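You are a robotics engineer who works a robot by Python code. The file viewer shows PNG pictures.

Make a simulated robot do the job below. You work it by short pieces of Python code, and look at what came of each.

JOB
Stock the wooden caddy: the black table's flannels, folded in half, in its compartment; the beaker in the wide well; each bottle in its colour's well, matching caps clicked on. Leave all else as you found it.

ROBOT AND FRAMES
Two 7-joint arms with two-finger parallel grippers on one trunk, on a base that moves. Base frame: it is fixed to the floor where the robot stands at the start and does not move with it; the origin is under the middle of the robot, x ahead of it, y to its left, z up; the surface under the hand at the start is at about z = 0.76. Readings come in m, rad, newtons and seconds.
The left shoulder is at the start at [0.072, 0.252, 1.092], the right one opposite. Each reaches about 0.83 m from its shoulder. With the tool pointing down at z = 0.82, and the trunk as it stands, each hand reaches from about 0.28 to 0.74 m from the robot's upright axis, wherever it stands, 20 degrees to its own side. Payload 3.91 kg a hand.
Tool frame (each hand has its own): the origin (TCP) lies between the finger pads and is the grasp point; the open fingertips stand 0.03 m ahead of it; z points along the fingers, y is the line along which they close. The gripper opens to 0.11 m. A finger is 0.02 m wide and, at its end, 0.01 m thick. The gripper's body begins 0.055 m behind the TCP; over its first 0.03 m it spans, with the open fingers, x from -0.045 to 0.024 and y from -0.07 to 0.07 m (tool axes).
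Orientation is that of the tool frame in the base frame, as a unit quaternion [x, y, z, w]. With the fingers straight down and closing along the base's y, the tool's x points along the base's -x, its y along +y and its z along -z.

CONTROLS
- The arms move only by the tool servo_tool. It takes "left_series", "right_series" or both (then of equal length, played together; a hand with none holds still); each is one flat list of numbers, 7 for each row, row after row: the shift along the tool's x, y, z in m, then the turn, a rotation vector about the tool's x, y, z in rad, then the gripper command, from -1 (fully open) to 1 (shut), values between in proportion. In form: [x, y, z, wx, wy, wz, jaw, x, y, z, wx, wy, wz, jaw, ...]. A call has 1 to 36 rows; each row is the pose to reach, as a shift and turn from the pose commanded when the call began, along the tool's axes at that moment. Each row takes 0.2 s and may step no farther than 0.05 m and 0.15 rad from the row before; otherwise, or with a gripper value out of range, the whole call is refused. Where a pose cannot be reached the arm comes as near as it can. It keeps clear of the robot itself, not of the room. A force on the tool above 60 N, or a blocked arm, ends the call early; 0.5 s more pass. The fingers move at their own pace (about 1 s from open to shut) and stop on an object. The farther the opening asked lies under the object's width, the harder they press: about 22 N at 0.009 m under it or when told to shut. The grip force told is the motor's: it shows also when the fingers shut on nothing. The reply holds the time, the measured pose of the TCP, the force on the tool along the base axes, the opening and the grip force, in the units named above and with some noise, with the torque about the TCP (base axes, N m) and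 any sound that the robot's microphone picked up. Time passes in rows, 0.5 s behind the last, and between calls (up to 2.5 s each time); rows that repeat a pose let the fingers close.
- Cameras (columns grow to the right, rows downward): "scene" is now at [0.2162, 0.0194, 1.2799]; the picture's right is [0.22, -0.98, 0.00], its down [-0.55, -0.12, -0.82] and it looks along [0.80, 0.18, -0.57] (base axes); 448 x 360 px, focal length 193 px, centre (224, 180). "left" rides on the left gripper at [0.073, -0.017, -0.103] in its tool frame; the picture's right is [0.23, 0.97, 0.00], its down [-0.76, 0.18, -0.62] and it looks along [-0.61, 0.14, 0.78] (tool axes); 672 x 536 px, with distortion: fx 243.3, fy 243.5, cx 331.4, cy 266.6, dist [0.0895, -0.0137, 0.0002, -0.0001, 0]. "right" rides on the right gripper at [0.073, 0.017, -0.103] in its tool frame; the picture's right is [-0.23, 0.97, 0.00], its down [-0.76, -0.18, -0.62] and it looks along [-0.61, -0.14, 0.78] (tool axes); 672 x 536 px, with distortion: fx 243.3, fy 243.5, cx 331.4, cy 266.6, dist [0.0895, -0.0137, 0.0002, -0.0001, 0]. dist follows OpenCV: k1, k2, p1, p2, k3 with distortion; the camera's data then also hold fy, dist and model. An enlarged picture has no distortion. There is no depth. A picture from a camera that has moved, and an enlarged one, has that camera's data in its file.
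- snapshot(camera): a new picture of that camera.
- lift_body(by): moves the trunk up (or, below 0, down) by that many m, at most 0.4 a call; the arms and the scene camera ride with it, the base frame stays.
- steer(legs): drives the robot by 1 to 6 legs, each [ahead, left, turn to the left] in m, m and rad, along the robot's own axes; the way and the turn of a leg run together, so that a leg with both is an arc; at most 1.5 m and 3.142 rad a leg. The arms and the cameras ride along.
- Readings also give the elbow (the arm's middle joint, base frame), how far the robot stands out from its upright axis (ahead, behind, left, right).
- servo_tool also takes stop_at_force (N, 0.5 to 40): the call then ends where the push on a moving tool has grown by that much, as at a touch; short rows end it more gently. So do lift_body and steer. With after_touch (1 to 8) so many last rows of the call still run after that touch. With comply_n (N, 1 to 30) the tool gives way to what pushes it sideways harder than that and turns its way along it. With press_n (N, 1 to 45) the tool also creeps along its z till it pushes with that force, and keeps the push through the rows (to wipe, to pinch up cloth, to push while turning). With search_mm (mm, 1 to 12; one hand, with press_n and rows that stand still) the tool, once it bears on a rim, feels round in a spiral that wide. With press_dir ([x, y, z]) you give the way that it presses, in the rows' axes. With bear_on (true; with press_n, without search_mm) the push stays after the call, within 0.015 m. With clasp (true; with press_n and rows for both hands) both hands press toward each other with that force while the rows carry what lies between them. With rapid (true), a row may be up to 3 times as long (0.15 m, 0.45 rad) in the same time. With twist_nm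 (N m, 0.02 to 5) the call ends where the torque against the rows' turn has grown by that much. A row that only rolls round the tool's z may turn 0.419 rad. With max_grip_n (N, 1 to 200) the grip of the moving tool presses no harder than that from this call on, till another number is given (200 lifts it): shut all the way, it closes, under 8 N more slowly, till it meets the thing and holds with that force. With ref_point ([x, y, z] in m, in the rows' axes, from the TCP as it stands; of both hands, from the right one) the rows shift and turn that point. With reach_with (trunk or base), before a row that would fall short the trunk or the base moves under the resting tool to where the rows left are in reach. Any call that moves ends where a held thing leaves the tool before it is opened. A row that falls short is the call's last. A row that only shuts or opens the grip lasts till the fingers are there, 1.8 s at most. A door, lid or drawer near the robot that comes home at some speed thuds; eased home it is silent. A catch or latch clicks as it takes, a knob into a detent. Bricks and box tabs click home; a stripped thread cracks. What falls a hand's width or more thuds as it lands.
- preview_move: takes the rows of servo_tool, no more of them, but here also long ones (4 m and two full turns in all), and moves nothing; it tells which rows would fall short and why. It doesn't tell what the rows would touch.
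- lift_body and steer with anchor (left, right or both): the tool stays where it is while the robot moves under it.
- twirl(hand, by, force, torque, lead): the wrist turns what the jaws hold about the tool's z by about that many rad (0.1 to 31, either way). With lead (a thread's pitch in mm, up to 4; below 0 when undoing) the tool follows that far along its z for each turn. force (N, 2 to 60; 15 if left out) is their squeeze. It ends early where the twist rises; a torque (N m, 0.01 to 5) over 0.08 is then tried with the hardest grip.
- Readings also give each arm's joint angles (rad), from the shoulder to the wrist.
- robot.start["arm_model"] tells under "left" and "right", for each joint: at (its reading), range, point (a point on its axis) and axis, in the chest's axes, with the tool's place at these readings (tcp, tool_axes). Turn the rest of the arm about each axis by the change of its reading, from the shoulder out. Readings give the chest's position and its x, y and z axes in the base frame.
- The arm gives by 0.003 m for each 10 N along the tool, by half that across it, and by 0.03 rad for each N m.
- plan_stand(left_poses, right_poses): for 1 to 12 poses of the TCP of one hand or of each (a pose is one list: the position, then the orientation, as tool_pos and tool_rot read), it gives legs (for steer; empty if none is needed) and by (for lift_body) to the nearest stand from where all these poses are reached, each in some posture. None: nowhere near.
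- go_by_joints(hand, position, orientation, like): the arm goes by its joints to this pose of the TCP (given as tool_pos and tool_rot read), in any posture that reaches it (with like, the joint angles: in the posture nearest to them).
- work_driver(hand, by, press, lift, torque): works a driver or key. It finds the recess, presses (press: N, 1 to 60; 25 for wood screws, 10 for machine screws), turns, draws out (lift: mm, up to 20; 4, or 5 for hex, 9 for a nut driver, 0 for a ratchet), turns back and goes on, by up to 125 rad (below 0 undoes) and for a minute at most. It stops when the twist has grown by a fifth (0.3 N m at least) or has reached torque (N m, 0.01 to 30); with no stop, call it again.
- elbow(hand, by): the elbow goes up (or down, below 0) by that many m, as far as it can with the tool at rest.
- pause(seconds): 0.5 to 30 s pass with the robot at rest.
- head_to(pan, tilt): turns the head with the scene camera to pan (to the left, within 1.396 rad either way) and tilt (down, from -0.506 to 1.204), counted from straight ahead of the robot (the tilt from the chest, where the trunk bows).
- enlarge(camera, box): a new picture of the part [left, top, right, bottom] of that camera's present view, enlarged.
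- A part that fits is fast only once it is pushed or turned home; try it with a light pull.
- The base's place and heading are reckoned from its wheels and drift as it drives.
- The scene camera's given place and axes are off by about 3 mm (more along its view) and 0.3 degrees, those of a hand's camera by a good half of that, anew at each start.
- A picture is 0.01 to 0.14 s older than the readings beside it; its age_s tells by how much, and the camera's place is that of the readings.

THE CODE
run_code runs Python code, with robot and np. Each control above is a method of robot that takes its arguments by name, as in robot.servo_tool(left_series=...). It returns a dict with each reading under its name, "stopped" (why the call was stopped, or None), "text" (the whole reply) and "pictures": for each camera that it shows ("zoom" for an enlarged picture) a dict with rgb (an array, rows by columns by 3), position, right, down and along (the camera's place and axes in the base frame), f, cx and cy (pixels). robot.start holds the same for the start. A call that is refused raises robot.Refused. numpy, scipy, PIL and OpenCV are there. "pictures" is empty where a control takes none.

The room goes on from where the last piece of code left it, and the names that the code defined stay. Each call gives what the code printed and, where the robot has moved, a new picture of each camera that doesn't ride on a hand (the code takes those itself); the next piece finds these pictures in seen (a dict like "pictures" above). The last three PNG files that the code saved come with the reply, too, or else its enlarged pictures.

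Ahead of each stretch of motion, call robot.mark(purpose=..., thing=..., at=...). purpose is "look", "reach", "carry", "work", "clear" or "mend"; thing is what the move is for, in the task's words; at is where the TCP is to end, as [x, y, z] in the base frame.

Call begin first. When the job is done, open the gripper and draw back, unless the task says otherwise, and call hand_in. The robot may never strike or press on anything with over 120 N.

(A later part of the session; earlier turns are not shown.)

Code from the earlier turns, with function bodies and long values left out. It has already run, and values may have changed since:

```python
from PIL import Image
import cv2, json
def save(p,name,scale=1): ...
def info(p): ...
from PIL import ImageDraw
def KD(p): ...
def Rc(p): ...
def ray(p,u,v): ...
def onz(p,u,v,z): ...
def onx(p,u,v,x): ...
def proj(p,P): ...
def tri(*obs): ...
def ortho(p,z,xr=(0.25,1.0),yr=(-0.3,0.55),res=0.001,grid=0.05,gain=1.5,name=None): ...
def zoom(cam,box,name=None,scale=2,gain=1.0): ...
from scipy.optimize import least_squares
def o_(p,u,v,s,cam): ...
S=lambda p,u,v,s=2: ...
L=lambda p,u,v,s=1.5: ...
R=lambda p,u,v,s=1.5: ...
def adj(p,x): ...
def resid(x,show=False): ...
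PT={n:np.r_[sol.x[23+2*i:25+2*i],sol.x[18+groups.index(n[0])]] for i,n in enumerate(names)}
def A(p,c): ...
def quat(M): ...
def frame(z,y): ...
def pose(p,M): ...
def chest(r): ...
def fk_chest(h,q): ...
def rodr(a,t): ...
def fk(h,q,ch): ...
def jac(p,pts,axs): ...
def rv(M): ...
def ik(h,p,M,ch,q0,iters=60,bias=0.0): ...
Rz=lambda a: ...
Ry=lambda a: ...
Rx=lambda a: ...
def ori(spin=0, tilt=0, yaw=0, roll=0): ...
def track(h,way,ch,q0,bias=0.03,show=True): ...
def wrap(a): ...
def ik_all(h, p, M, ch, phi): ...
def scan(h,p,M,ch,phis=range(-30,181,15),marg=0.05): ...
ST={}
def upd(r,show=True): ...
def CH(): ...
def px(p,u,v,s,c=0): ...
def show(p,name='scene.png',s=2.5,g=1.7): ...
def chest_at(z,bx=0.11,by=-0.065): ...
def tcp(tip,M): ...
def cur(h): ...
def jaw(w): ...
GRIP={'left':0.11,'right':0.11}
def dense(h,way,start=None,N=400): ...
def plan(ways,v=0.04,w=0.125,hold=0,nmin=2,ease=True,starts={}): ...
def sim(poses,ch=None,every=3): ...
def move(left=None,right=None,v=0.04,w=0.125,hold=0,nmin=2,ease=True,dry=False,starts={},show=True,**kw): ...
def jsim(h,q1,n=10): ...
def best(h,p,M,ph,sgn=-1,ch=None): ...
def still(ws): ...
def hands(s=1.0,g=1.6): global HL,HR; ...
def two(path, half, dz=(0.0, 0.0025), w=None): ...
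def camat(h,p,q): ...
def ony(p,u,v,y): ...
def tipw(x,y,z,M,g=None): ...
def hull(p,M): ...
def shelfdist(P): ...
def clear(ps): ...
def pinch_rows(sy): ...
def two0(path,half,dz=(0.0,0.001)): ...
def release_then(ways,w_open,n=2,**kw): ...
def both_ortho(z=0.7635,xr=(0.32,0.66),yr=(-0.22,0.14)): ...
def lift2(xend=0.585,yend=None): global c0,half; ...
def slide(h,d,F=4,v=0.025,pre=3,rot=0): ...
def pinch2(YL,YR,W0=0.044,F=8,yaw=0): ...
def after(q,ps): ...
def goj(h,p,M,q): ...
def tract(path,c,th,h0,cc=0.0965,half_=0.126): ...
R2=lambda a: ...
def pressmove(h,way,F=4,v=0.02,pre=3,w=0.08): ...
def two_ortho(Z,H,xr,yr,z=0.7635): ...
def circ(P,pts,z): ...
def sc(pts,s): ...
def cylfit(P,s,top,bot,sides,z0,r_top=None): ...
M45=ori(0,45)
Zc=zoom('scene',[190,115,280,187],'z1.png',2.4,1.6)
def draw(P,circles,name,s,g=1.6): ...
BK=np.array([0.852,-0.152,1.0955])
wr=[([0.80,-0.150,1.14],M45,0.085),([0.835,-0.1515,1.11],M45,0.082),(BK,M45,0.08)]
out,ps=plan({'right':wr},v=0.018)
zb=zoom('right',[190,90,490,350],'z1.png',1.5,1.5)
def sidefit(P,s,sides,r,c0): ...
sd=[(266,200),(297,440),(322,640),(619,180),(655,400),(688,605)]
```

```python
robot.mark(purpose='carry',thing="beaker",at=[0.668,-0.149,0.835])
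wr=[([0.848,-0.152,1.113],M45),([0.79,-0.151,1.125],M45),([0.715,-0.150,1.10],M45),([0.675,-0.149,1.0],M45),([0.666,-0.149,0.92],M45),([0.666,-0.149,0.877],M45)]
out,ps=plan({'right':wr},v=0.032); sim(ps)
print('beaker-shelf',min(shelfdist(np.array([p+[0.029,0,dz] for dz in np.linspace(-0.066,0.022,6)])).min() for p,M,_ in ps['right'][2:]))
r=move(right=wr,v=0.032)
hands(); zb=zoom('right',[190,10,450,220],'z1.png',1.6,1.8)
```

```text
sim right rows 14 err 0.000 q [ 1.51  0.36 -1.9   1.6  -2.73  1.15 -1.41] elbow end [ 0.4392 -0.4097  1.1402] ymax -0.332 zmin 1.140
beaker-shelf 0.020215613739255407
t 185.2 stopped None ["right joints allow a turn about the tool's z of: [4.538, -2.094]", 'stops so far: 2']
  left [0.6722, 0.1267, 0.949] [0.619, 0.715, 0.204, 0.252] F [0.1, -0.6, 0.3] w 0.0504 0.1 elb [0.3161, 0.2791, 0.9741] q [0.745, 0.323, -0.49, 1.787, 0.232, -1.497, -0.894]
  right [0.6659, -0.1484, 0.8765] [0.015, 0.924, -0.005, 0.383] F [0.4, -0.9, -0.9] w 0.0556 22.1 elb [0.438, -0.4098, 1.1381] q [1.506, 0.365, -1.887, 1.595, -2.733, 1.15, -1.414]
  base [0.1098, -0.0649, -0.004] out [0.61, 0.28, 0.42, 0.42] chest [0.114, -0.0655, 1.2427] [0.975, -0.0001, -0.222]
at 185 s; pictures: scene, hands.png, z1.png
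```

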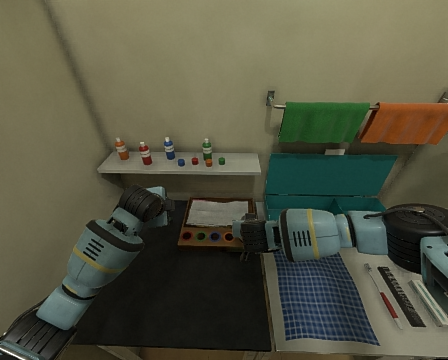

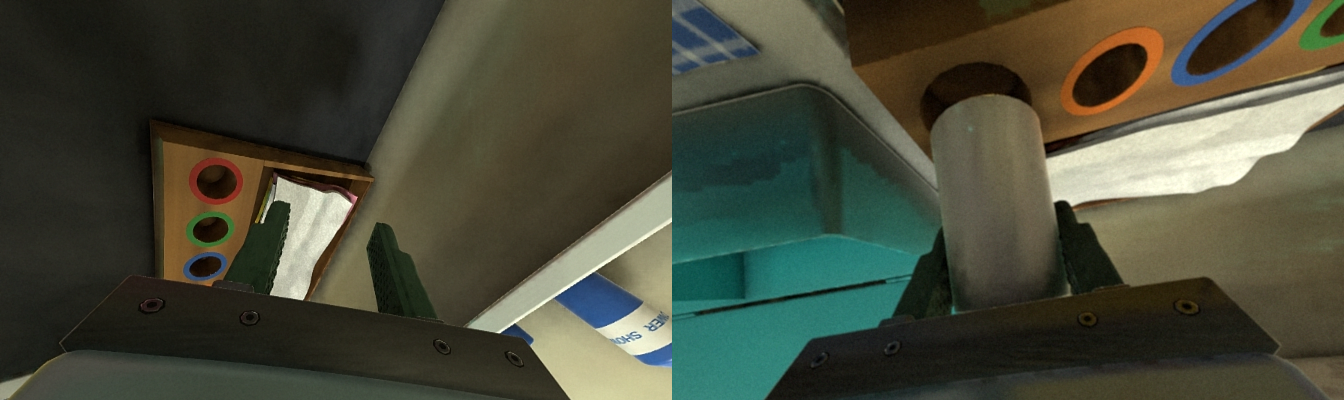

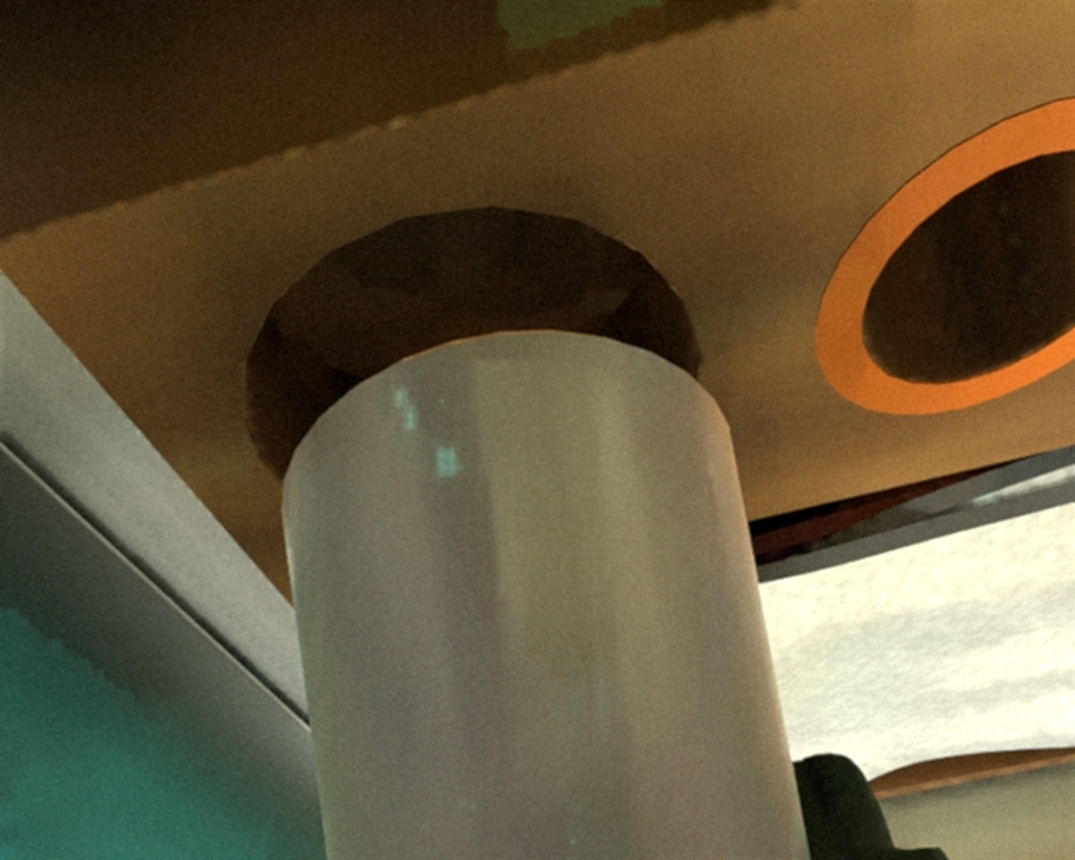

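```python
def ring_pts(P,hue,smin=110,vmin=40,box=None):
    hsv=cv2.cvtColor(cv2.GaussianBlur(P['rgb'],(3,3),0),cv2.COLOR_RGB2HSV)
    dh=np.abs((hsv[...,0].astype(int)-hue[0]+90)%180-90)
    return ((dh<=hue[1])&(hsv[...,1]>=smin)&(hsv[...,2]>=vmin)).astype(np.uint8)
zo=zoom('right',[370,0,660,230],'z2.png',1.6,1.8)
wellpts=sc([(247,372),(272,303),(330,252),(407,218),(493,207),(576,220),(640,255),(685,303),(702,358),(248,430)],1.6)
botpts=sc([(288,470),(318,418),(360,382),(410,357),(460,339),(515,331),(570,333),(620,343),(665,360),(705,388),(727,420)],1.6)
for z in (0.793,0.7954,0.798): print('well',z,circ(zb,wellpts,z))
for z in (0.809,0.811,0.813,0.815): print('base',z,circ(zb,botpts,z))
for rr in (0.0285,0.029,0.0295): print(rr,sidefit(zb,1.6,[(286,540),(308,720),(322,840),(740,480),(775,680),(803,840)],rr,[0.666,-0.149]))
```

```text
well 0.793 [ 0.674  -0.151   0.0316]
well 0.7954 [ 0.671  -0.1505  0.0309]
well 0.798 [ 0.6678 -0.1499  0.0301]
base 0.809 [ 0.6734 -0.1486  0.0307]
base 0.811 [ 0.6704 -0.1481  0.03  ]
base 0.813 [ 0.6675 -0.1476  0.0294]
base 0.815 [ 0.6646 -0.1472  0.0287]
0.0285 (array([ 0.6646, -0.1474]), array([-0.38,  0.02,  0.35,  0.55, -0.05, -0.52]))
0.029 (array([ 0.6667, -0.1478]), array([-0.39,  0.02,  0.36,  0.56, -0.05, -0.53]))
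0.0295 (array([ 0.6689, -0.1481]), array([-0.4 ,  0.02,  0.36,  0.57, -0.05, -0.54]))
at 185 s; pictures: z2.png
```

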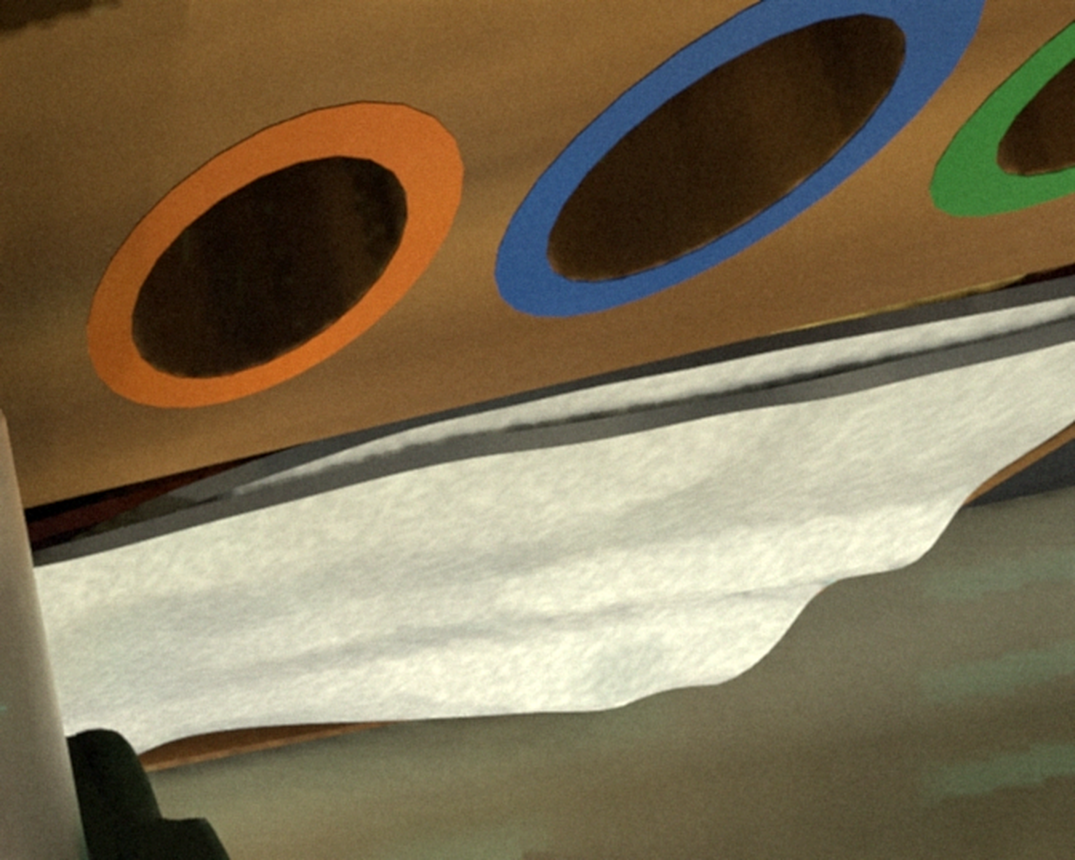

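```python
op=sc([(133,320),(150,265),(215,195),(290,160),(345,156),(392,175),(407,212),(385,270),(320,335),(250,368),(195,378),(145,358)],1.6)
bp=sc([(547,250),(580,180),(660,105),(760,42),(850,14),(897,24),(905,60),(860,128),(780,200),(690,253),(595,281),(558,273)],1.6)
for z in (0.7954,0.797,0.7985,0.80):
    a_,b_,c_=circ(zb,wellpts,z),circ(zo,op,z),circ(zo,bp,z); print(z,a_,b_,c_,'pitch %.4f %.4f'%(np.linalg.norm(a_[:2]-b_[:2]),np.linalg.norm(b_[:2]-c_[:2])))
print('ref',np.linalg.norm(PT['k:wide']-PT['k:orange']),np.linalg.norm(PT['k:red']-PT['k:orange'])/3)
```

```text
0.7954 [ 0.671  -0.1505  0.0309] [ 0.675  -0.0804  0.0177] [ 0.6785 -0.0236  0.0178] pitch 0.0702 0.0570
0.797 [ 0.669  -0.1501  0.0304] [ 0.6729 -0.0812  0.0174] [ 0.6764 -0.0252  0.0175] pitch 0.0691 0.0561
0.7985 [ 0.6672 -0.1498  0.0299] [ 0.671  -0.0819  0.0172] [ 0.6744 -0.0267  0.0173] pitch 0.0680 0.0553
0.8 [ 0.6653 -0.1495  0.0295] [ 0.6691 -0.0825  0.0169] [ 0.6724 -0.0282  0.017 ] pitch 0.0670 0.0544
ref 0.06781705439943779 0.054109322962041025
at 185 s; pictures: none, as the robot has not moved
```

```python
p,M=cur('right'); tgt=p+[0.0018,-0.0023,-0.013]
r=move(right=[(p+[0.0015,-0.002,-0.006],M),(tgt,M)],v=0.006,nmin=3)
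zb=zoom('right',[220,50,420,210],'z1.png',1.6,1.9)
```

```text
t 186.2 stopped None ["right joints allow a turn about the tool's z of: [4.538, -2.094]", 'stops so far: 2']
  left [0.6722, 0.1267, 0.9488] [0.619, 0.715, 0.204, 0.252] F [0.1, -0.7, 0.5] w 0.0504 0.2 elb [0.3161, 0.2791, 0.9741] q [0.745, 0.323, -0.49, 1.787, 0.232, -1.497, -0.894]
  right [0.668, -0.1508, 0.8637] [0.015, 0.924, -0.005, 0.383] F [0.4, -1.1, -0.8] w 0.0556 21.6 elb [0.4371, -0.408, 1.1312] q [1.485, 0.36, -1.894, 1.562, -2.752, 1.126, -1.407]
  base [0.1098, -0.0649, -0.004] out [0.61, 0.28, 0.42, 0.42] chest [0.114, -0.0655, 1.2427] [0.975, -0.0001, -0.2221]
at 186 s; pictures: scene, z1.png
```

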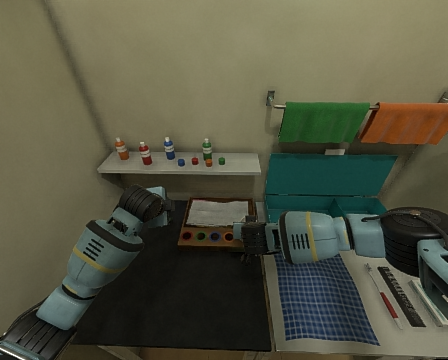

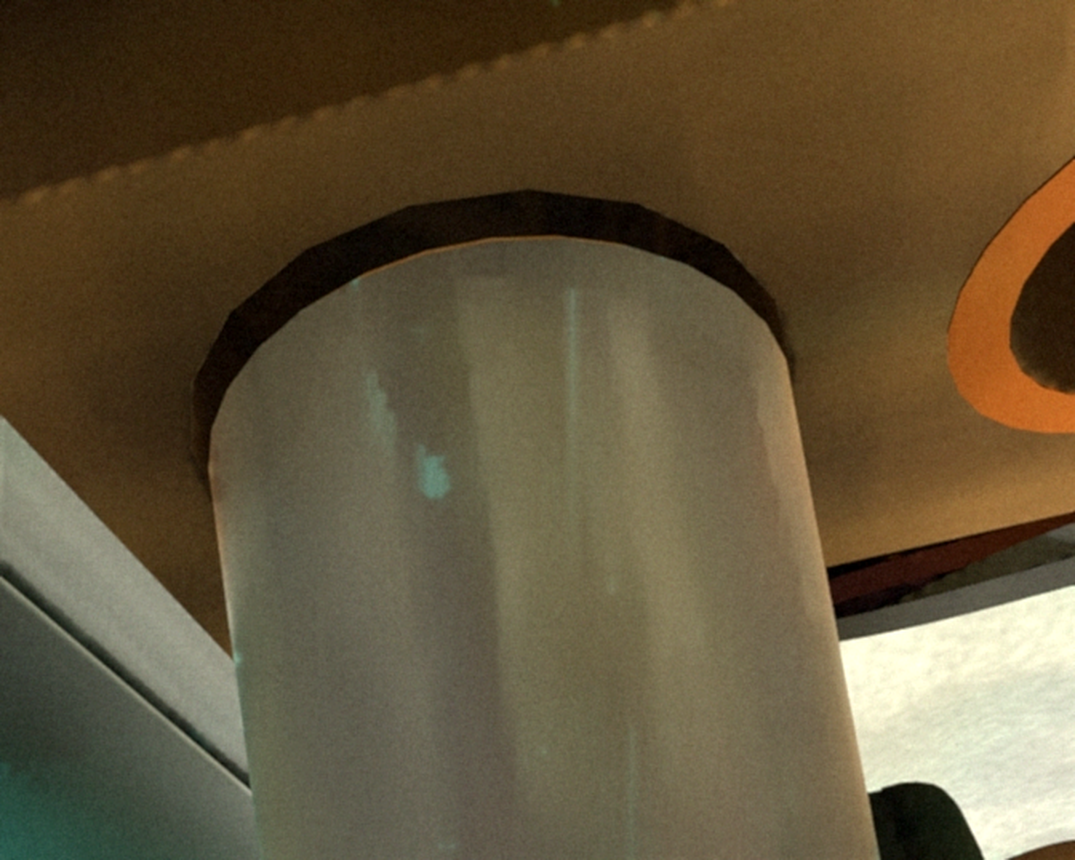

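```python
def down(h,dist,step=0.004,F=4,**kw):
    p,M=cur(h); n=int(np.ceil(dist/step)); j=jaw(GRIP[h])
    rows=[float(x) for k in range(1,n+1) for x in (*(M.T@np.array([0,0,-dist*k/n])),0,0,0,j)]
    r=upd(robot.servo_tool(**{h+'_series':rows},stop_at_force=F,**kw)); print('went down %.4f'%(p[2]-cur(h)[0][2]),ST[h+'_torque']); return r
r=down('right',0.035)
zb=zoom('right',[200,60,440,252],'z1.png',1.3,1.9)
```

```text
t 188.6 stopped stopped in row 9 (right hand): the force on the tool changed by as much as was asked; the commanded pose now lies on the row's line, as far along as the tool got ["right joints allow a turn about the tool's z of: [4.538, -2.094]", 'stops so far: 2', "stopped in row 9 (right hand): the force on the tool changed by as much as was asked; the commanded pose now lies on the row's line, as far along as the tool got"]
  left [0.672, 0.1267, 0.9486] [0.619, 0.715, 0.204, 0.252] F [0.0, -1.0, 0.3] w 0.0504 0.0 elb [0.3161, 0.2791, 0.9741] q [0.745, 0.323, -0.49, 1.787, 0.232, -1.497, -0.894]
  right [0.6681, -0.1513, 0.8344] [0.016, 0.924, -0.004, 0.383] F [0.5, -1.1, 0.4] w 0.0556 21.2 elb [0.4331, -0.3999, 1.1151] q [1.435, 0.333, -1.909, 1.487, -2.8, 1.08, -1.384]
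  base [0.1098, -0.0649, -0.004] out [0.61, 0.28, 0.42, 0.41] chest [0.1136, -0.0657, 1.2426] [0.975, -0.0001, -0.2221]
went down 0.0293 [0.11, 0.0, 0.09]
at 189 s; pictures: scene, z1.png
```

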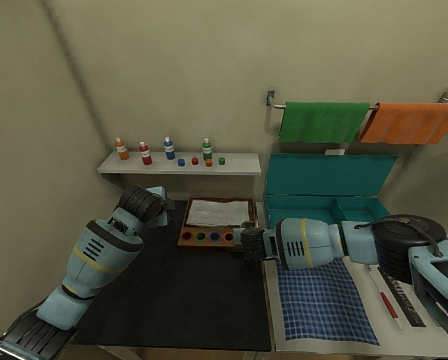

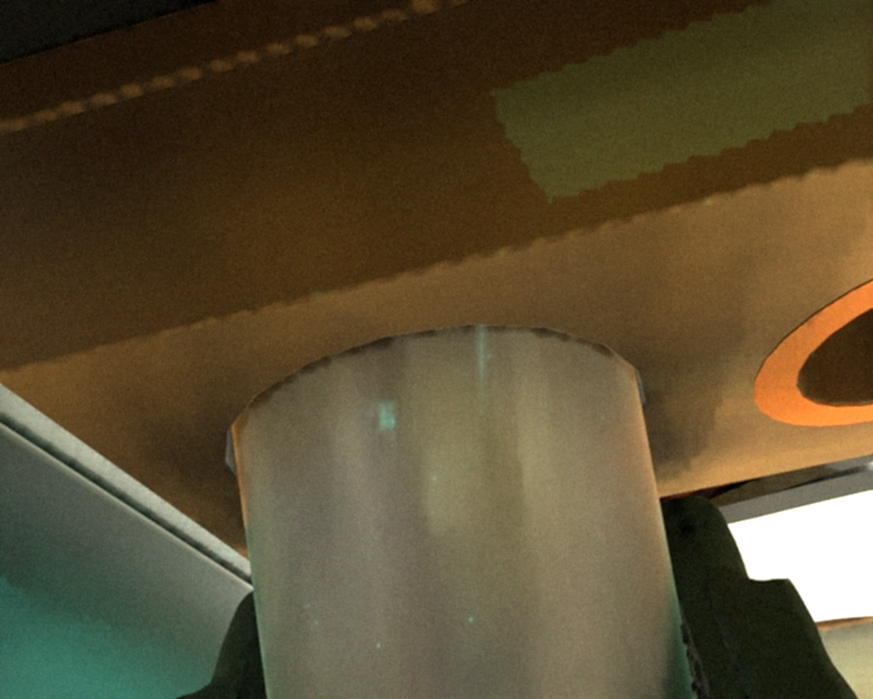

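```python
robot.mark(purpose='clear',thing="beaker",at=[0.53,-0.27,0.96])
p,M=cur('right')
wr=[(p-0.02*M[:,2],M,0.078),(p-0.075*M[:,2],M,0.078),([0.56,-0.21,0.94],ori(0,42),0.06),([0.53,-0.28,0.97],ori(0,38),0.05)]
sim(plan({'right':wr},v=0.03)[1])
r=release_then({'right':wr},0.076,n=2,v=0.03)
M55=ori(0,55)
def gtcp(c,M,h=0.050,dz=0.016,z0=1.0295): return np.array([c[0],c[1],z0+h])-dz*M[:,2]
BR=gtcp((0.8287,0.2168),M55); pre=BR-0.10*M55[:,2]; print(BR,pre)
o=best('left',pre,M55,18); print(o); jsim('left',o[0],8)
track('left',[(BR,M55),(BR+[0,0,0.025],M55),([0.70,0.18,1.10],M55),([0.66,0.09,0.95],M55),(gtcp((0.675,0.08),M55,z0=0.769),M55)],CH(),o[0],bias=0);
```

```text
sim right rows 11 err 0.000 q [ 1.69  0.93 -1.9   2.34 -2.6   1.33 -1.47] elbow end [ 0.3532 -0.5669  1.2053] ymax -0.406 zmin 1.119
t 191.9 stopped None ["right joints allow a turn about the tool's z of: [5.236, -1.92]", 'stops so far: 2']
  left [0.6721, 0.1268, 0.9486] [0.619, 0.715, 0.204, 0.252] F [0.0, -1.0, 0.6] w 0.0504 0.1 elb [0.3161, 0.2791, 0.9741] q [0.745, 0.323, -0.49, 1.787, 0.232, -1.497, -0.894]
  right [0.5295, -0.2786, 0.9703] [0.014, 0.945, -0.006, 0.328] F [1.0, -0.4, -0.6] w 0.0756 0.0 elb [0.3529, -0.5661, 1.2018] q [1.674, 0.927, -1.887, 2.34, -2.608, 1.34, -1.477]
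  base [0.1098, -0.0649, -0.004] out [0.61, 0.28, 0.42, 0.57] chest [0.1138, -0.0656, 1.2426] [0.975, -0.0001, -0.2221]
[0.8156 0.2172 1.0887] [0.7337 0.2197 1.146 ]
(array([ 0.9889,  0.2946, -0.1473,  1.7935,  0.281 , -1.5455,  0.1842]), array([0.3762, 0.2788, 1.028 ]), np.float64(0.4616021654265565))
0.0 tcp [0.67 0.13 0.95] z [ 0.61 -0.02 -0.79] elbow [0.32 0.28 0.97] wrist [0.56 0.13 1.1 ]
0.1 tcp [0.68 0.14 0.97] z [ 0.64 -0.02 -0.77] elbow [0.32 0.28 0.98] wrist [0.56 0.14 1.12]
0.2 tcp [0.7  0.15 1.  ] z [ 0.67 -0.02 -0.74] elbow [0.33 0.28 0.99] wrist [0.57 0.15 1.14]
0.4 tcp [0.71 0.16 1.02] z [ 0.7  -0.02 -0.72] elbow [0.34 0.28 0.99] wrist [0.57 0.16 1.16]
0.5 tcp [0.71 0.17 1.05] z [ 0.72 -0.02 -0.69] elbow [0.35 0.28 1.  ] wrist [0.58 0.18 1.18]
0.6 tcp [0.72 0.18 1.07] z [ 0.75 -0.02 -0.66] elbow [0.36 0.28 1.01] wrist [0.58 0.19 1.2 ]
0.8 tcp [0.73 0.2  1.1 ] z [ 0.77 -0.02 -0.63] elbow [0.36 0.28 1.01] wrist [0.58 0.2  1.22]
0.9 tcp [0.73 0.21 1.12] z [ 0.8  -0.03 -0.6 ] elbow [0.37 0.28 1.02] wrist [0.58 0.21 1.24]
1.0 tcp [0.73 0.22 1.15] z [ 0.82 -0.03 -0.57] elbow [0.38 0.28 1.03] wrist [0.58 0.22 1.25]
left [0.8156 0.2172 1.0887] err 0.000 [ 1.06  0.23 -0.19  1.39  0.24 -1.23  0.13] elbow [0.4  0.26 1.04] ymax 0.27
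left [0.8156 0.2172 1.1137] err 0.000 [ 1.11  0.24 -0.19  1.4   0.25 -1.28  0.13] elbow [0.4  0.26 1.06] ymax 0.26
left [0.7  0.18 1.1 ] err 0.000 [ 0.83  0.25 -0.2   1.94  0.18 -1.53  0.26] elbow [0.34 0.26 0.99] ymax 0.26
left [0.66 0.09 0.95] err 0.000 [ 0.51  0.13 -0.4   1.9  -0.13 -1.22  0.42] elbow [0.25 0.22 0.93] ymax 0.26
left [0.6619 0.0804 0.8282] err 0.000 [ 0.42  0.1  -0.42  1.6  -0.26 -0.86  0.53] elbow [0.22 0.21 0.92] ymax 0.22
at 192 s; pictures: scene
```

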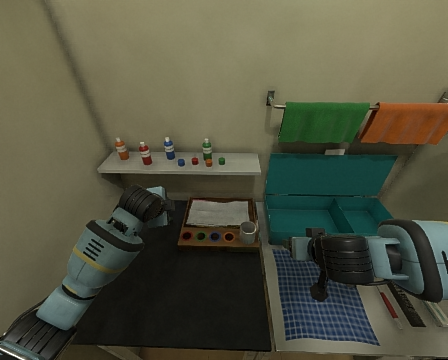

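```python
GRIP['right']=0.076
robot.mark(purpose='reach',thing="red bottle",at=[float(x) for x in BR])
pre=BR-0.085*M55[:,2]
o=best('left',pre,M55,16)
r=goj('left',pre,M55,o[0])
hands()
def zoomat(cam,P3,size,name='z1.png',scale=1.5,gain=1.7):
    H={'left':HL,'right':HR}.get(cam) or robot.snapshot(camera='scene')['pictures']['scene']
    u,v=proj(H,np.array(P3))[0]; W_,H_=H['rgb'].shape[1],H['rgb'].shape[0]
    w_,h_=size,size*0.8; u=np.clip(u,w_/2,W_-w_/2); v=np.clip(v,h_/2,H_-h_/2)
    return zoom(cam,[u-w_/2,v-h_/2,u+w_/2,v+h_/2],name,scale,gain)
zb=zoomat('left',[0.8287,0.2168,1.07],190)
draw(zb,[(0.8287,0.2168,1.0295,0.0155,'cyan'),(0.8287,0.2168,1.1125,0.007,'cyan'),(0.8287,0.2168,1.0915,0.0155,'cyan')],'z1.png',1.5)
```

```text
t 193.8 stopped stopped (left hand): the arm was blocked; the commanded pose is now the measured one ['the left forearm leant on something, up to 30 N', 'stops so far: 3', 'stopped (left hand): the arm was blocked; the commanded pose is now the measured one']
  left [0.7242, 0.1543, 1.0479] [0.351, 0.842, 0.134, 0.387] F [0.2, -0.7, 0.1] w 0.0504 0.1 elb [0.3641, 0.3459, 1.0561] q [1.049, 0.557, -0.702, 1.761, 0.445, -1.351, -0.07]
  right [0.5296, -0.2788, 0.9703] [0.014, 0.944, -0.006, 0.329] F [0.4, -0.9, -0.4] w 0.0756 0.1 elb [0.3529, -0.5661, 1.2018] q [1.674, 0.927, -1.887, 2.34, -2.608, 1.342, -1.477]
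  base [0.1099, -0.0648, -0.004] out [0.66, 0.28, 0.49, 0.57] chest [0.1138, -0.0656, 1.2425] [0.9749, 0.0, -0.2225]
at 194 s; pictures: scene, hands.png, z1.png
```

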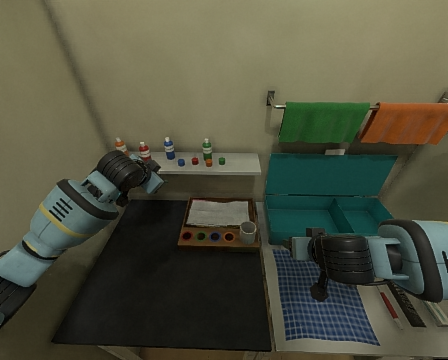

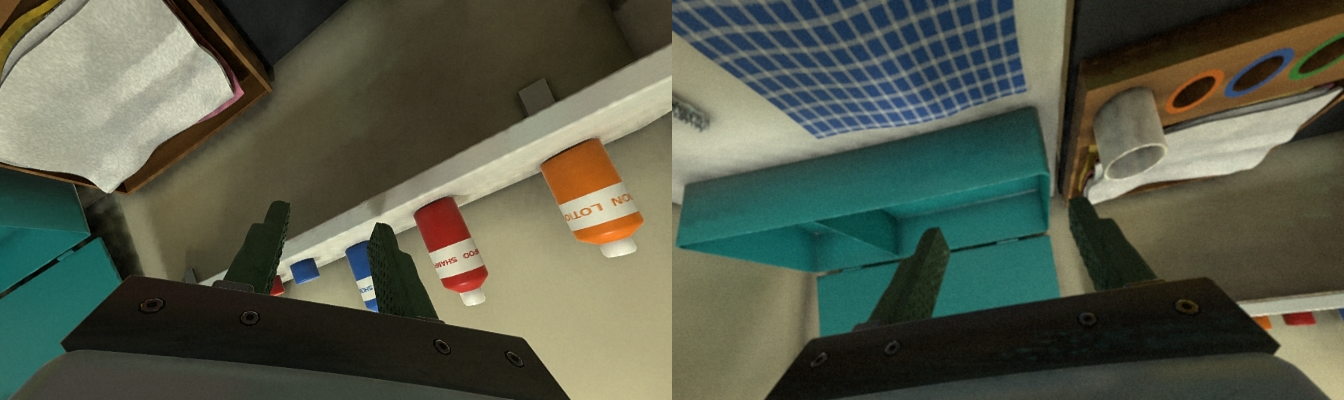

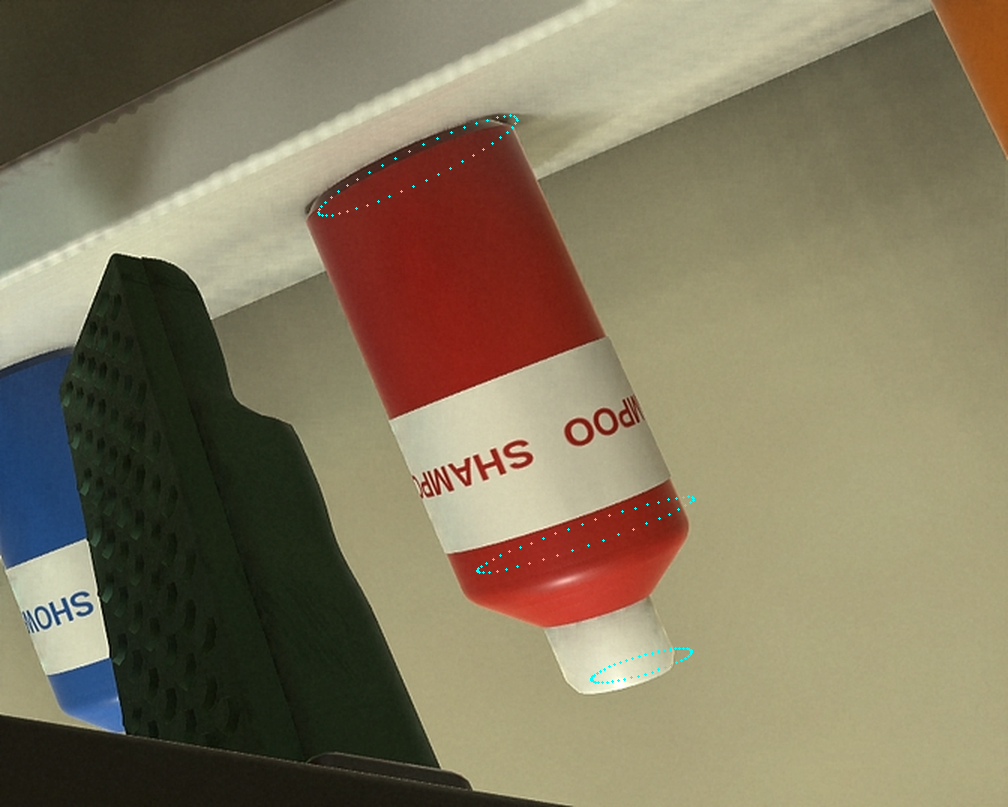

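```python
robot.mark(purpose='mend',thing="left elbow off the wall",at=[0.724,0.154,1.048])
print(o[0])
for ph in (0,10,20,30): 
    oo=best('left',*cur('left'),ph); print(ph,oo[1],oo[0])
oo=best('left',*cur('left'),12)
r=upd(robot.elbow(hand='left',by=float(oo[1][2]-ST['left_elbow'][2])))
wl=[([0.728,0.185,1.10],ori(-20,52),0.058),(pre,M55,0.06)]
ps=move(left=wl,v=0.03,dry=True); clear(ps)
```

```text
[ 0.9906  0.2621 -0.1309  1.741   0.2545 -1.5069  0.15  ]
0 [0.3438 0.1755 0.9788] [ 0.8166 -0.029  -0.0431  1.7607  0.0072 -1.5096 -0.7352]
10 [0.3464 0.2148 0.9822] [ 0.8297  0.0999 -0.1606  1.7607  0.1035 -1.5018 -0.5959]
20 [0.3498 0.2529 0.9924] [ 0.8586  0.2262 -0.2823  1.7607  0.198  -1.4809 -0.4578]
30 [0.354  0.2886 1.0089] [ 0.9045  0.3481 -0.4124  1.7607  0.2888 -1.4473 -0.322 ]
t 195.3 stopped None ['stops so far: 3']
  left [0.7239, 0.1539, 1.0468] [0.352, 0.842, 0.134, 0.387] F [0.2, -0.8, 0.4] w 0.0504 0.0 elb [0.348, 0.244, 0.989] q [0.846, 0.197, -0.255, 1.761, 0.175, -1.485, -0.49]
  right [0.5294, -0.2787, 0.9712] [0.014, 0.944, -0.006, 0.329] F [0.5, -0.8, -0.4] w 0.0756 0.0 elb [0.3529, -0.567, 1.2022] q [1.676, 0.927, -1.887, 2.34, -2.606, 1.342, -1.477]
  base [0.1098, -0.0649, -0.004] out [0.66, 0.28, 0.37, 0.57] chest [0.1137, -0.0655, 1.2426] [0.9751, -0.0001, -0.2218]
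sim left rows 8 err 0.000 q [ 0.98  0.07  0.05  1.74  0.1  -1.54 -0.06] elbow end [0.3834 0.2098 1.0178] ymax 0.241 zmin 0.990
every row is in reach
left shelf-wrist 0.192 shelf-body 0.115 body zmin 1.036 y range 0.078 0.292
at 195 s; pictures: scene
```

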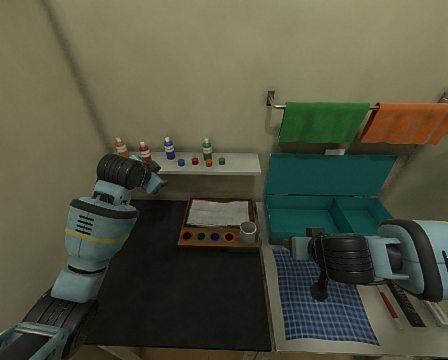

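```python
robot.mark(purpose='reach',thing="red bottle",at=[float(x) for x in BR])
r=move(left=wl,v=0.03)
hands()
def cmask(P,col):
    im=cv2.GaussianBlur(P['rgb'],(3,3),0).astype(float); R_,G_,B_=im[...,0],im[...,1],im[...,2]; s=R_+G_+B_+1e-6
    r_,g_,b_=R_/s,G_/s,B_/s
    return {'red':(r_>0.52)&(g_<0.26),'orange':(r_>0.52)&(g_>=0.24)&(b_<0.16),'blue':(b_>0.42),'green':(g_>0.48)}[col]
zb=zoomat('left',[0.8287,0.2168,1.07],170)
draw(zb,[(0.8287,0.2168,1.0295,0.0155,'cyan'),(0.8287,0.2168,1.1125,0.007,'cyan'),(0.8287,0.2168,1.0915,0.0155,'cyan')],'z1.png',1.5)
```

```text
t 197.4 stopped None ["left joints allow a turn about the tool's z of: [4.014, -1.222]", 'stops so far: 3']
  left [0.7451, 0.2195, 1.1377] [0.011, 0.887, -0.006, 0.462] F [-0.2, -0.7, 0.7] w 0.0584 0.0 elb [0.3831, 0.2112, 1.017] q [0.981, 0.07, 0.045, 1.745, 0.099, -1.545, -0.047]
  right [0.5294, -0.2789, 0.9711] [0.014, 0.944, -0.006, 0.329] F [0.4, -0.9, -0.6] w 0.0756 0.1 elb [0.3529, -0.567, 1.2022] q [1.676, 0.927, -1.887, 2.342, -2.606, 1.342, -1.477]
  base [0.1098, -0.0649, -0.004] out [0.67, 0.28, 0.34, 0.57] chest [0.1137, -0.0657, 1.2426] [0.9751, -0.0001, -0.2219]
at 197 s; pictures: scene, hands.png, z1.png
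```

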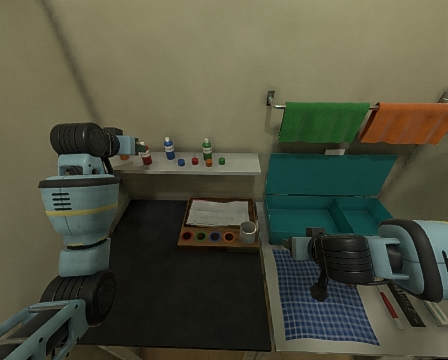

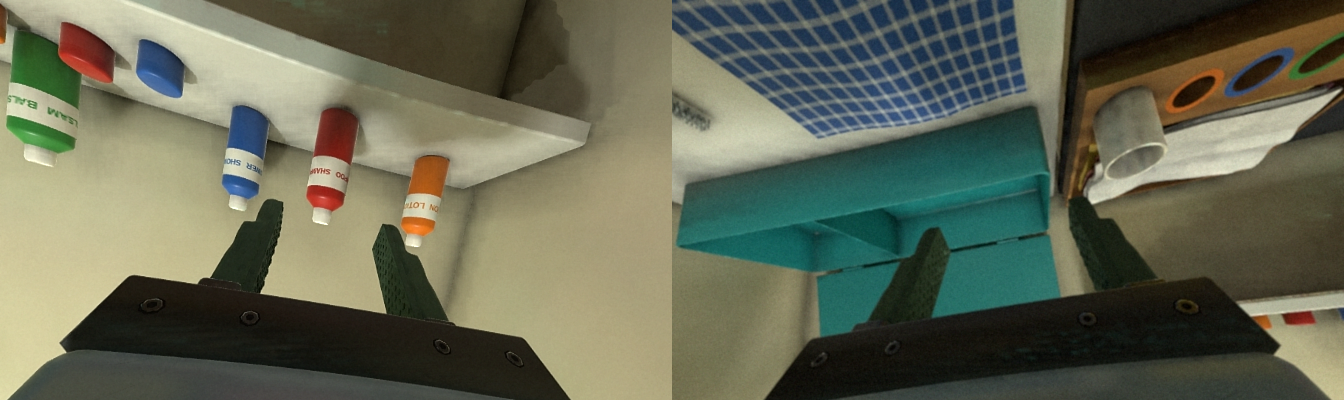

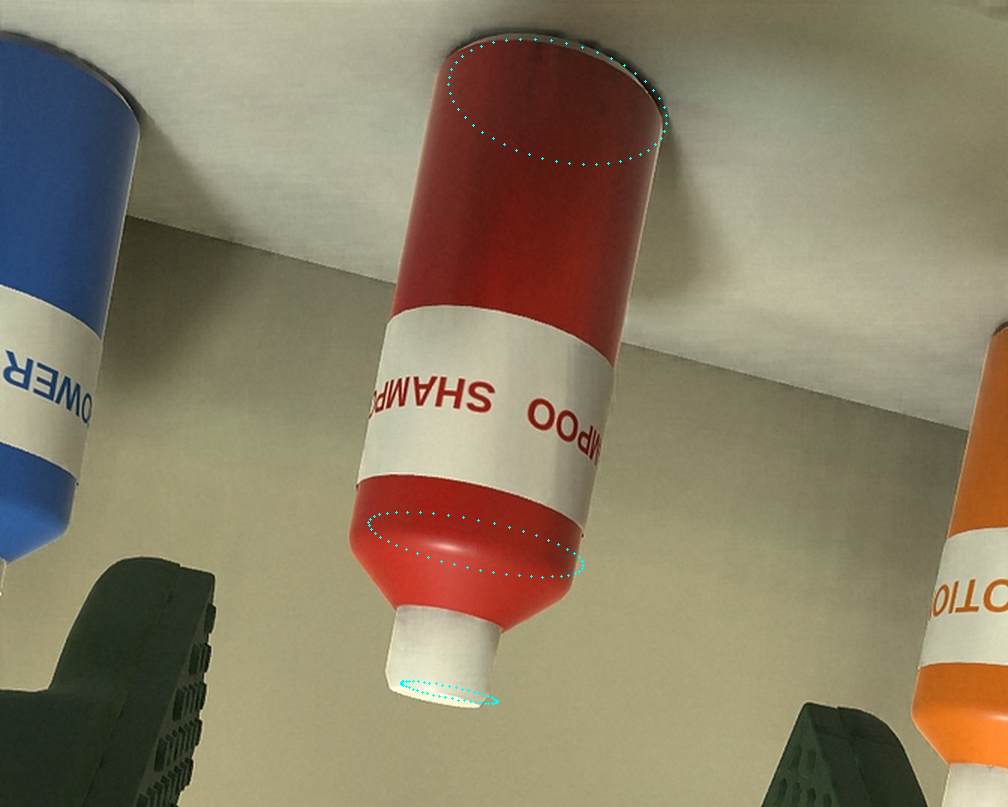

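```python
sd=[(440,75),(395,315),(355,515),(661,140),(616,360),(581,545)]
for rr in (0.0155,0.016): print(rr,sidefit(zb,1.5,sd,rr,[0.828,0.216]))
print(cylfit(zb,1.5,[(388,683),(484,704),(440,706),(435,683)],[(525,36),(470,43),(600,55),(645,88)],sd,1.0295,0.006))
BR=gtcp((0.8275,0.2153),M55)
r=move(left=[(BR-0.03*M55[:,2],M55,0.052),(BR,M55,0.05)],v=0.02,show=False)
hands(); zb=zoomat('left',[0.8275,0.2153,1.068],220)
```

```text
0.0155 (array([0.8224, 0.2154]), array([-0.33, -0.1 ,  0.42,  0.32, -0.16, -0.18]))
0.016 (array([0.8289, 0.2156]), array([-0.34, -0.11,  0.43,  0.33, -0.16, -0.18]))
(array([0.8291, 0.2156, 0.016 , 0.1084, 0.2114]), array([ 0. ,  0. ,  0. ,  0. ,  0.1,  0.1,  0. , -0.3, -0.4, -0.1,  0.4,  0.4, -0.1, -0.1]))
at 199 s; pictures: scene, hands.png, z1.png
```

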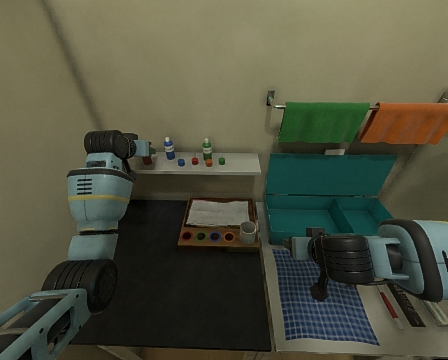

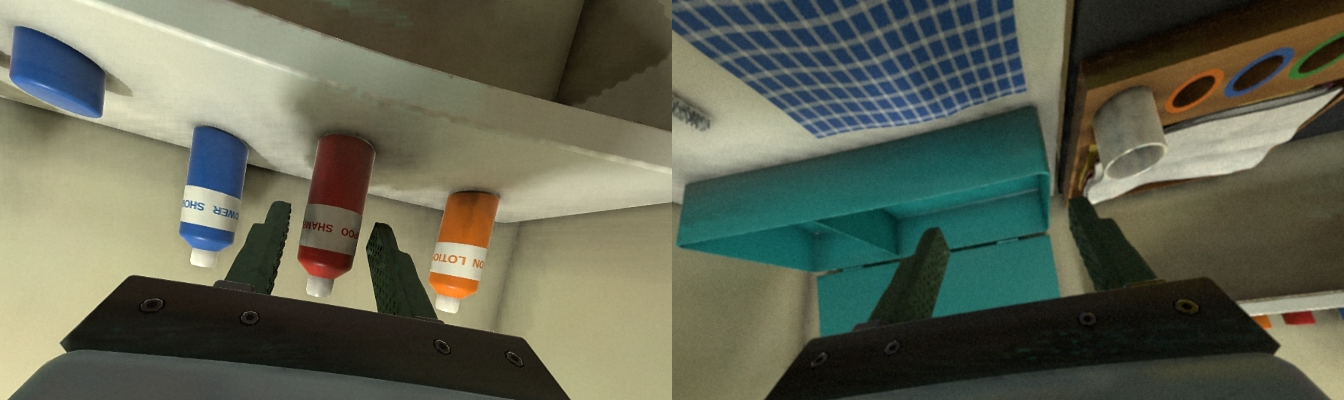

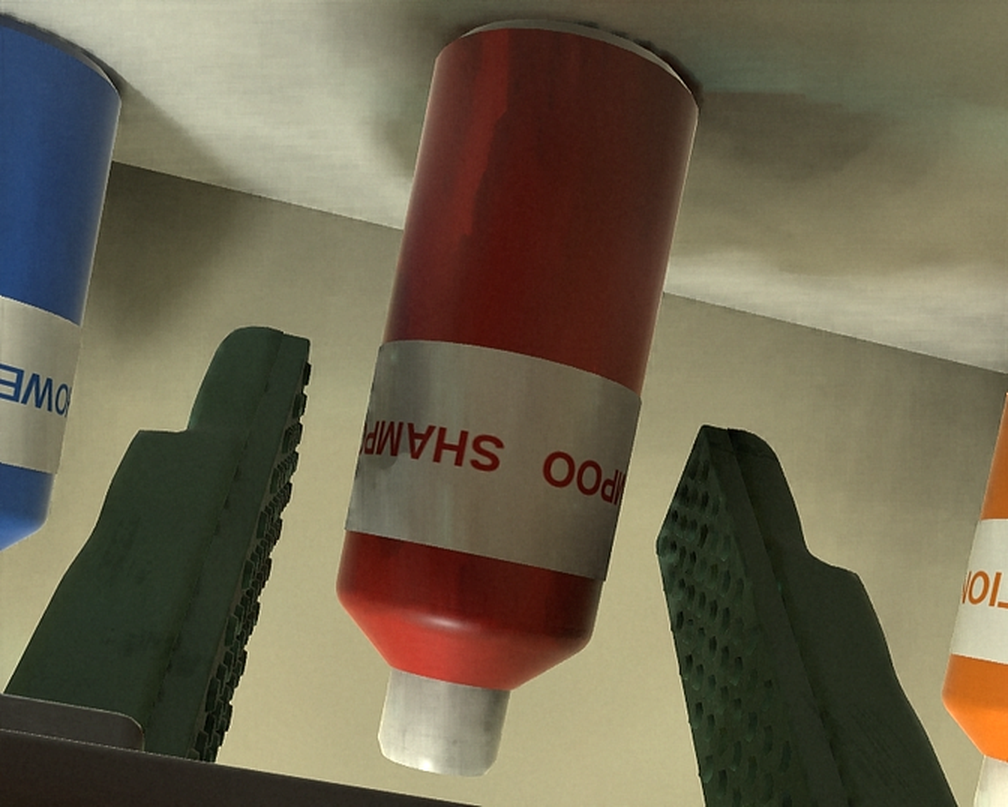

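```python
sd=[(432,80),(385,335),(338,575),(696,120),(643,385),(597,620)]
for rr in (0.0157,0.016): print(rr,sidefit(zb,1.5,sd,rr,[0.828,0.216]),cur('left')[0])
r=upd(robot.servo_tool(left_series=still([0.03,0.0,0.0]))); GRIP['left']=0
WELL={'red':(0.6749,0.0801),'green':(0.6734,0.0259),'blue':(0.6719,-0.0284),'orange':(0.6701,-0.0824)}
def carry_way(h,well,M,hover=0.014,off=(-0.002,-0.001),Mw=None):
    Mw=M if Mw is None else Mw
    p,_=cur(h); e=gtcp(np.array(well)+off,Mw,z0=0.7954+hover)
    return [(p+[-0.003,0,0.022],M),([p[0]-0.05,p[1]*0.93+e[1]*0.07,p[2]+0.032],M),([0.715,p[1]*0.7+e[1]*0.3,1.095],Mw),([0.672,p[1]*0.2+e[1]*0.8,0.985],Mw),(e+[0,0,0.04],Mw),(e,Mw)]
def bottleclear(ps,h):
    return min(shelfdist(np.array([p+0.016*M[:,2]+[0.016,0,dz] for dz in np.linspace(-0.05,0.03,6)])).min() for p,M,_ in ps[h][2:])
wl=carry_way('left',WELL['red'],M55)
out,ps=plan({'left':wl},v=0.035); sim(ps); print(bottleclear(ps,'left'))
robot.mark(purpose='carry',thing="red bottle",at=[float(x) for x in gtcp(WELL['red'],M55,z0=0.769)])
if 0.026<ST['left_width']<0.034:
    r=move(left=wl,v=0.035)
    hands(); zb=zoomat('left',[0.672,0.08,0.81],200)
```

```text
0.0157 (array([0.8241, 0.2152]), array([-0.23, -0.11,  0.33,  0.21, -0.05, -0.16])) [0.8143 0.216  1.0893]
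0.016 (array([0.8267, 0.2154]), array([-0.23, -0.11,  0.34,  0.21, -0.05, -0.17])) [0.8143 0.216  1.0893]
t 200.4 stopped None ["left joints allow a turn about the tool's z of: [4.538, -1.571]", 'stops so far: 3']
  left [0.8144, 0.2159, 1.0892] [0.016, 0.887, -0.008, 0.461] F [0.2, -0.9, 0.5] w 0.0309 21.6 elb [0.3979, 0.2081, 1.0349] q [1.049, 0.061, 0.03, 1.4, 0.098, -1.271, -0.07]
  right [0.5294, -0.2789, 0.9712] [0.014, 0.944, -0.006, 0.329] F [0.4, -0.9, -0.6] w 0.0756 0.1 elb [0.3529, -0.567, 1.2022] q [1.676, 0.927, -1.887, 2.342, -2.606, 1.342, -1.477]
  base [0.1098, -0.0649, -0.004] out [0.74, 0.28, 0.34, 0.57] chest [0.1137, -0.0657, 1.2426] [0.9751, -0.0001, -0.2218]
sim left rows 13 err 0.000 q [ 0.36 -0.1  -0.21  1.72 -0.25 -0.93  0.2 ] elbow end [0.2084 0.1468 0.9149] ymax 0.208 zmin 0.915
0.029298343888615564
t 203.5 stopped None ["left joints allow a turn about the tool's z of: [5.411, 0.0]", 'stops so far: 3']
  left [0.6611, 0.079, 0.8673] [0.013, 0.887, -0.007, 0.462] F [0.2, -1.0, -0.3] w 0.0307 21.1 elb [0.2091, 0.1439, 0.9149] q [0.367, -0.108, -0.202, 1.707, -0.248, -0.922, 0.197]
  right [0.5294, -0.2788, 0.9713] [0.014, 0.944, -0.006, 0.329] F [0.3, -0.9, -0.7] w 0.0756 0.1 elb [0.3529, -0.567, 1.2022] q [1.677, 0.927, -1.885, 2.342, -2.604, 1.344, -1.477]
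  base [0.1098, -0.0649, -0.004] out [0.58, 0.28, 0.31, 0.57] chest [0.114, -0.0657, 1.2423] [0.9748, -0.0001, -0.2233]
at 203 s; pictures: scene, hands.png, z1.png
```

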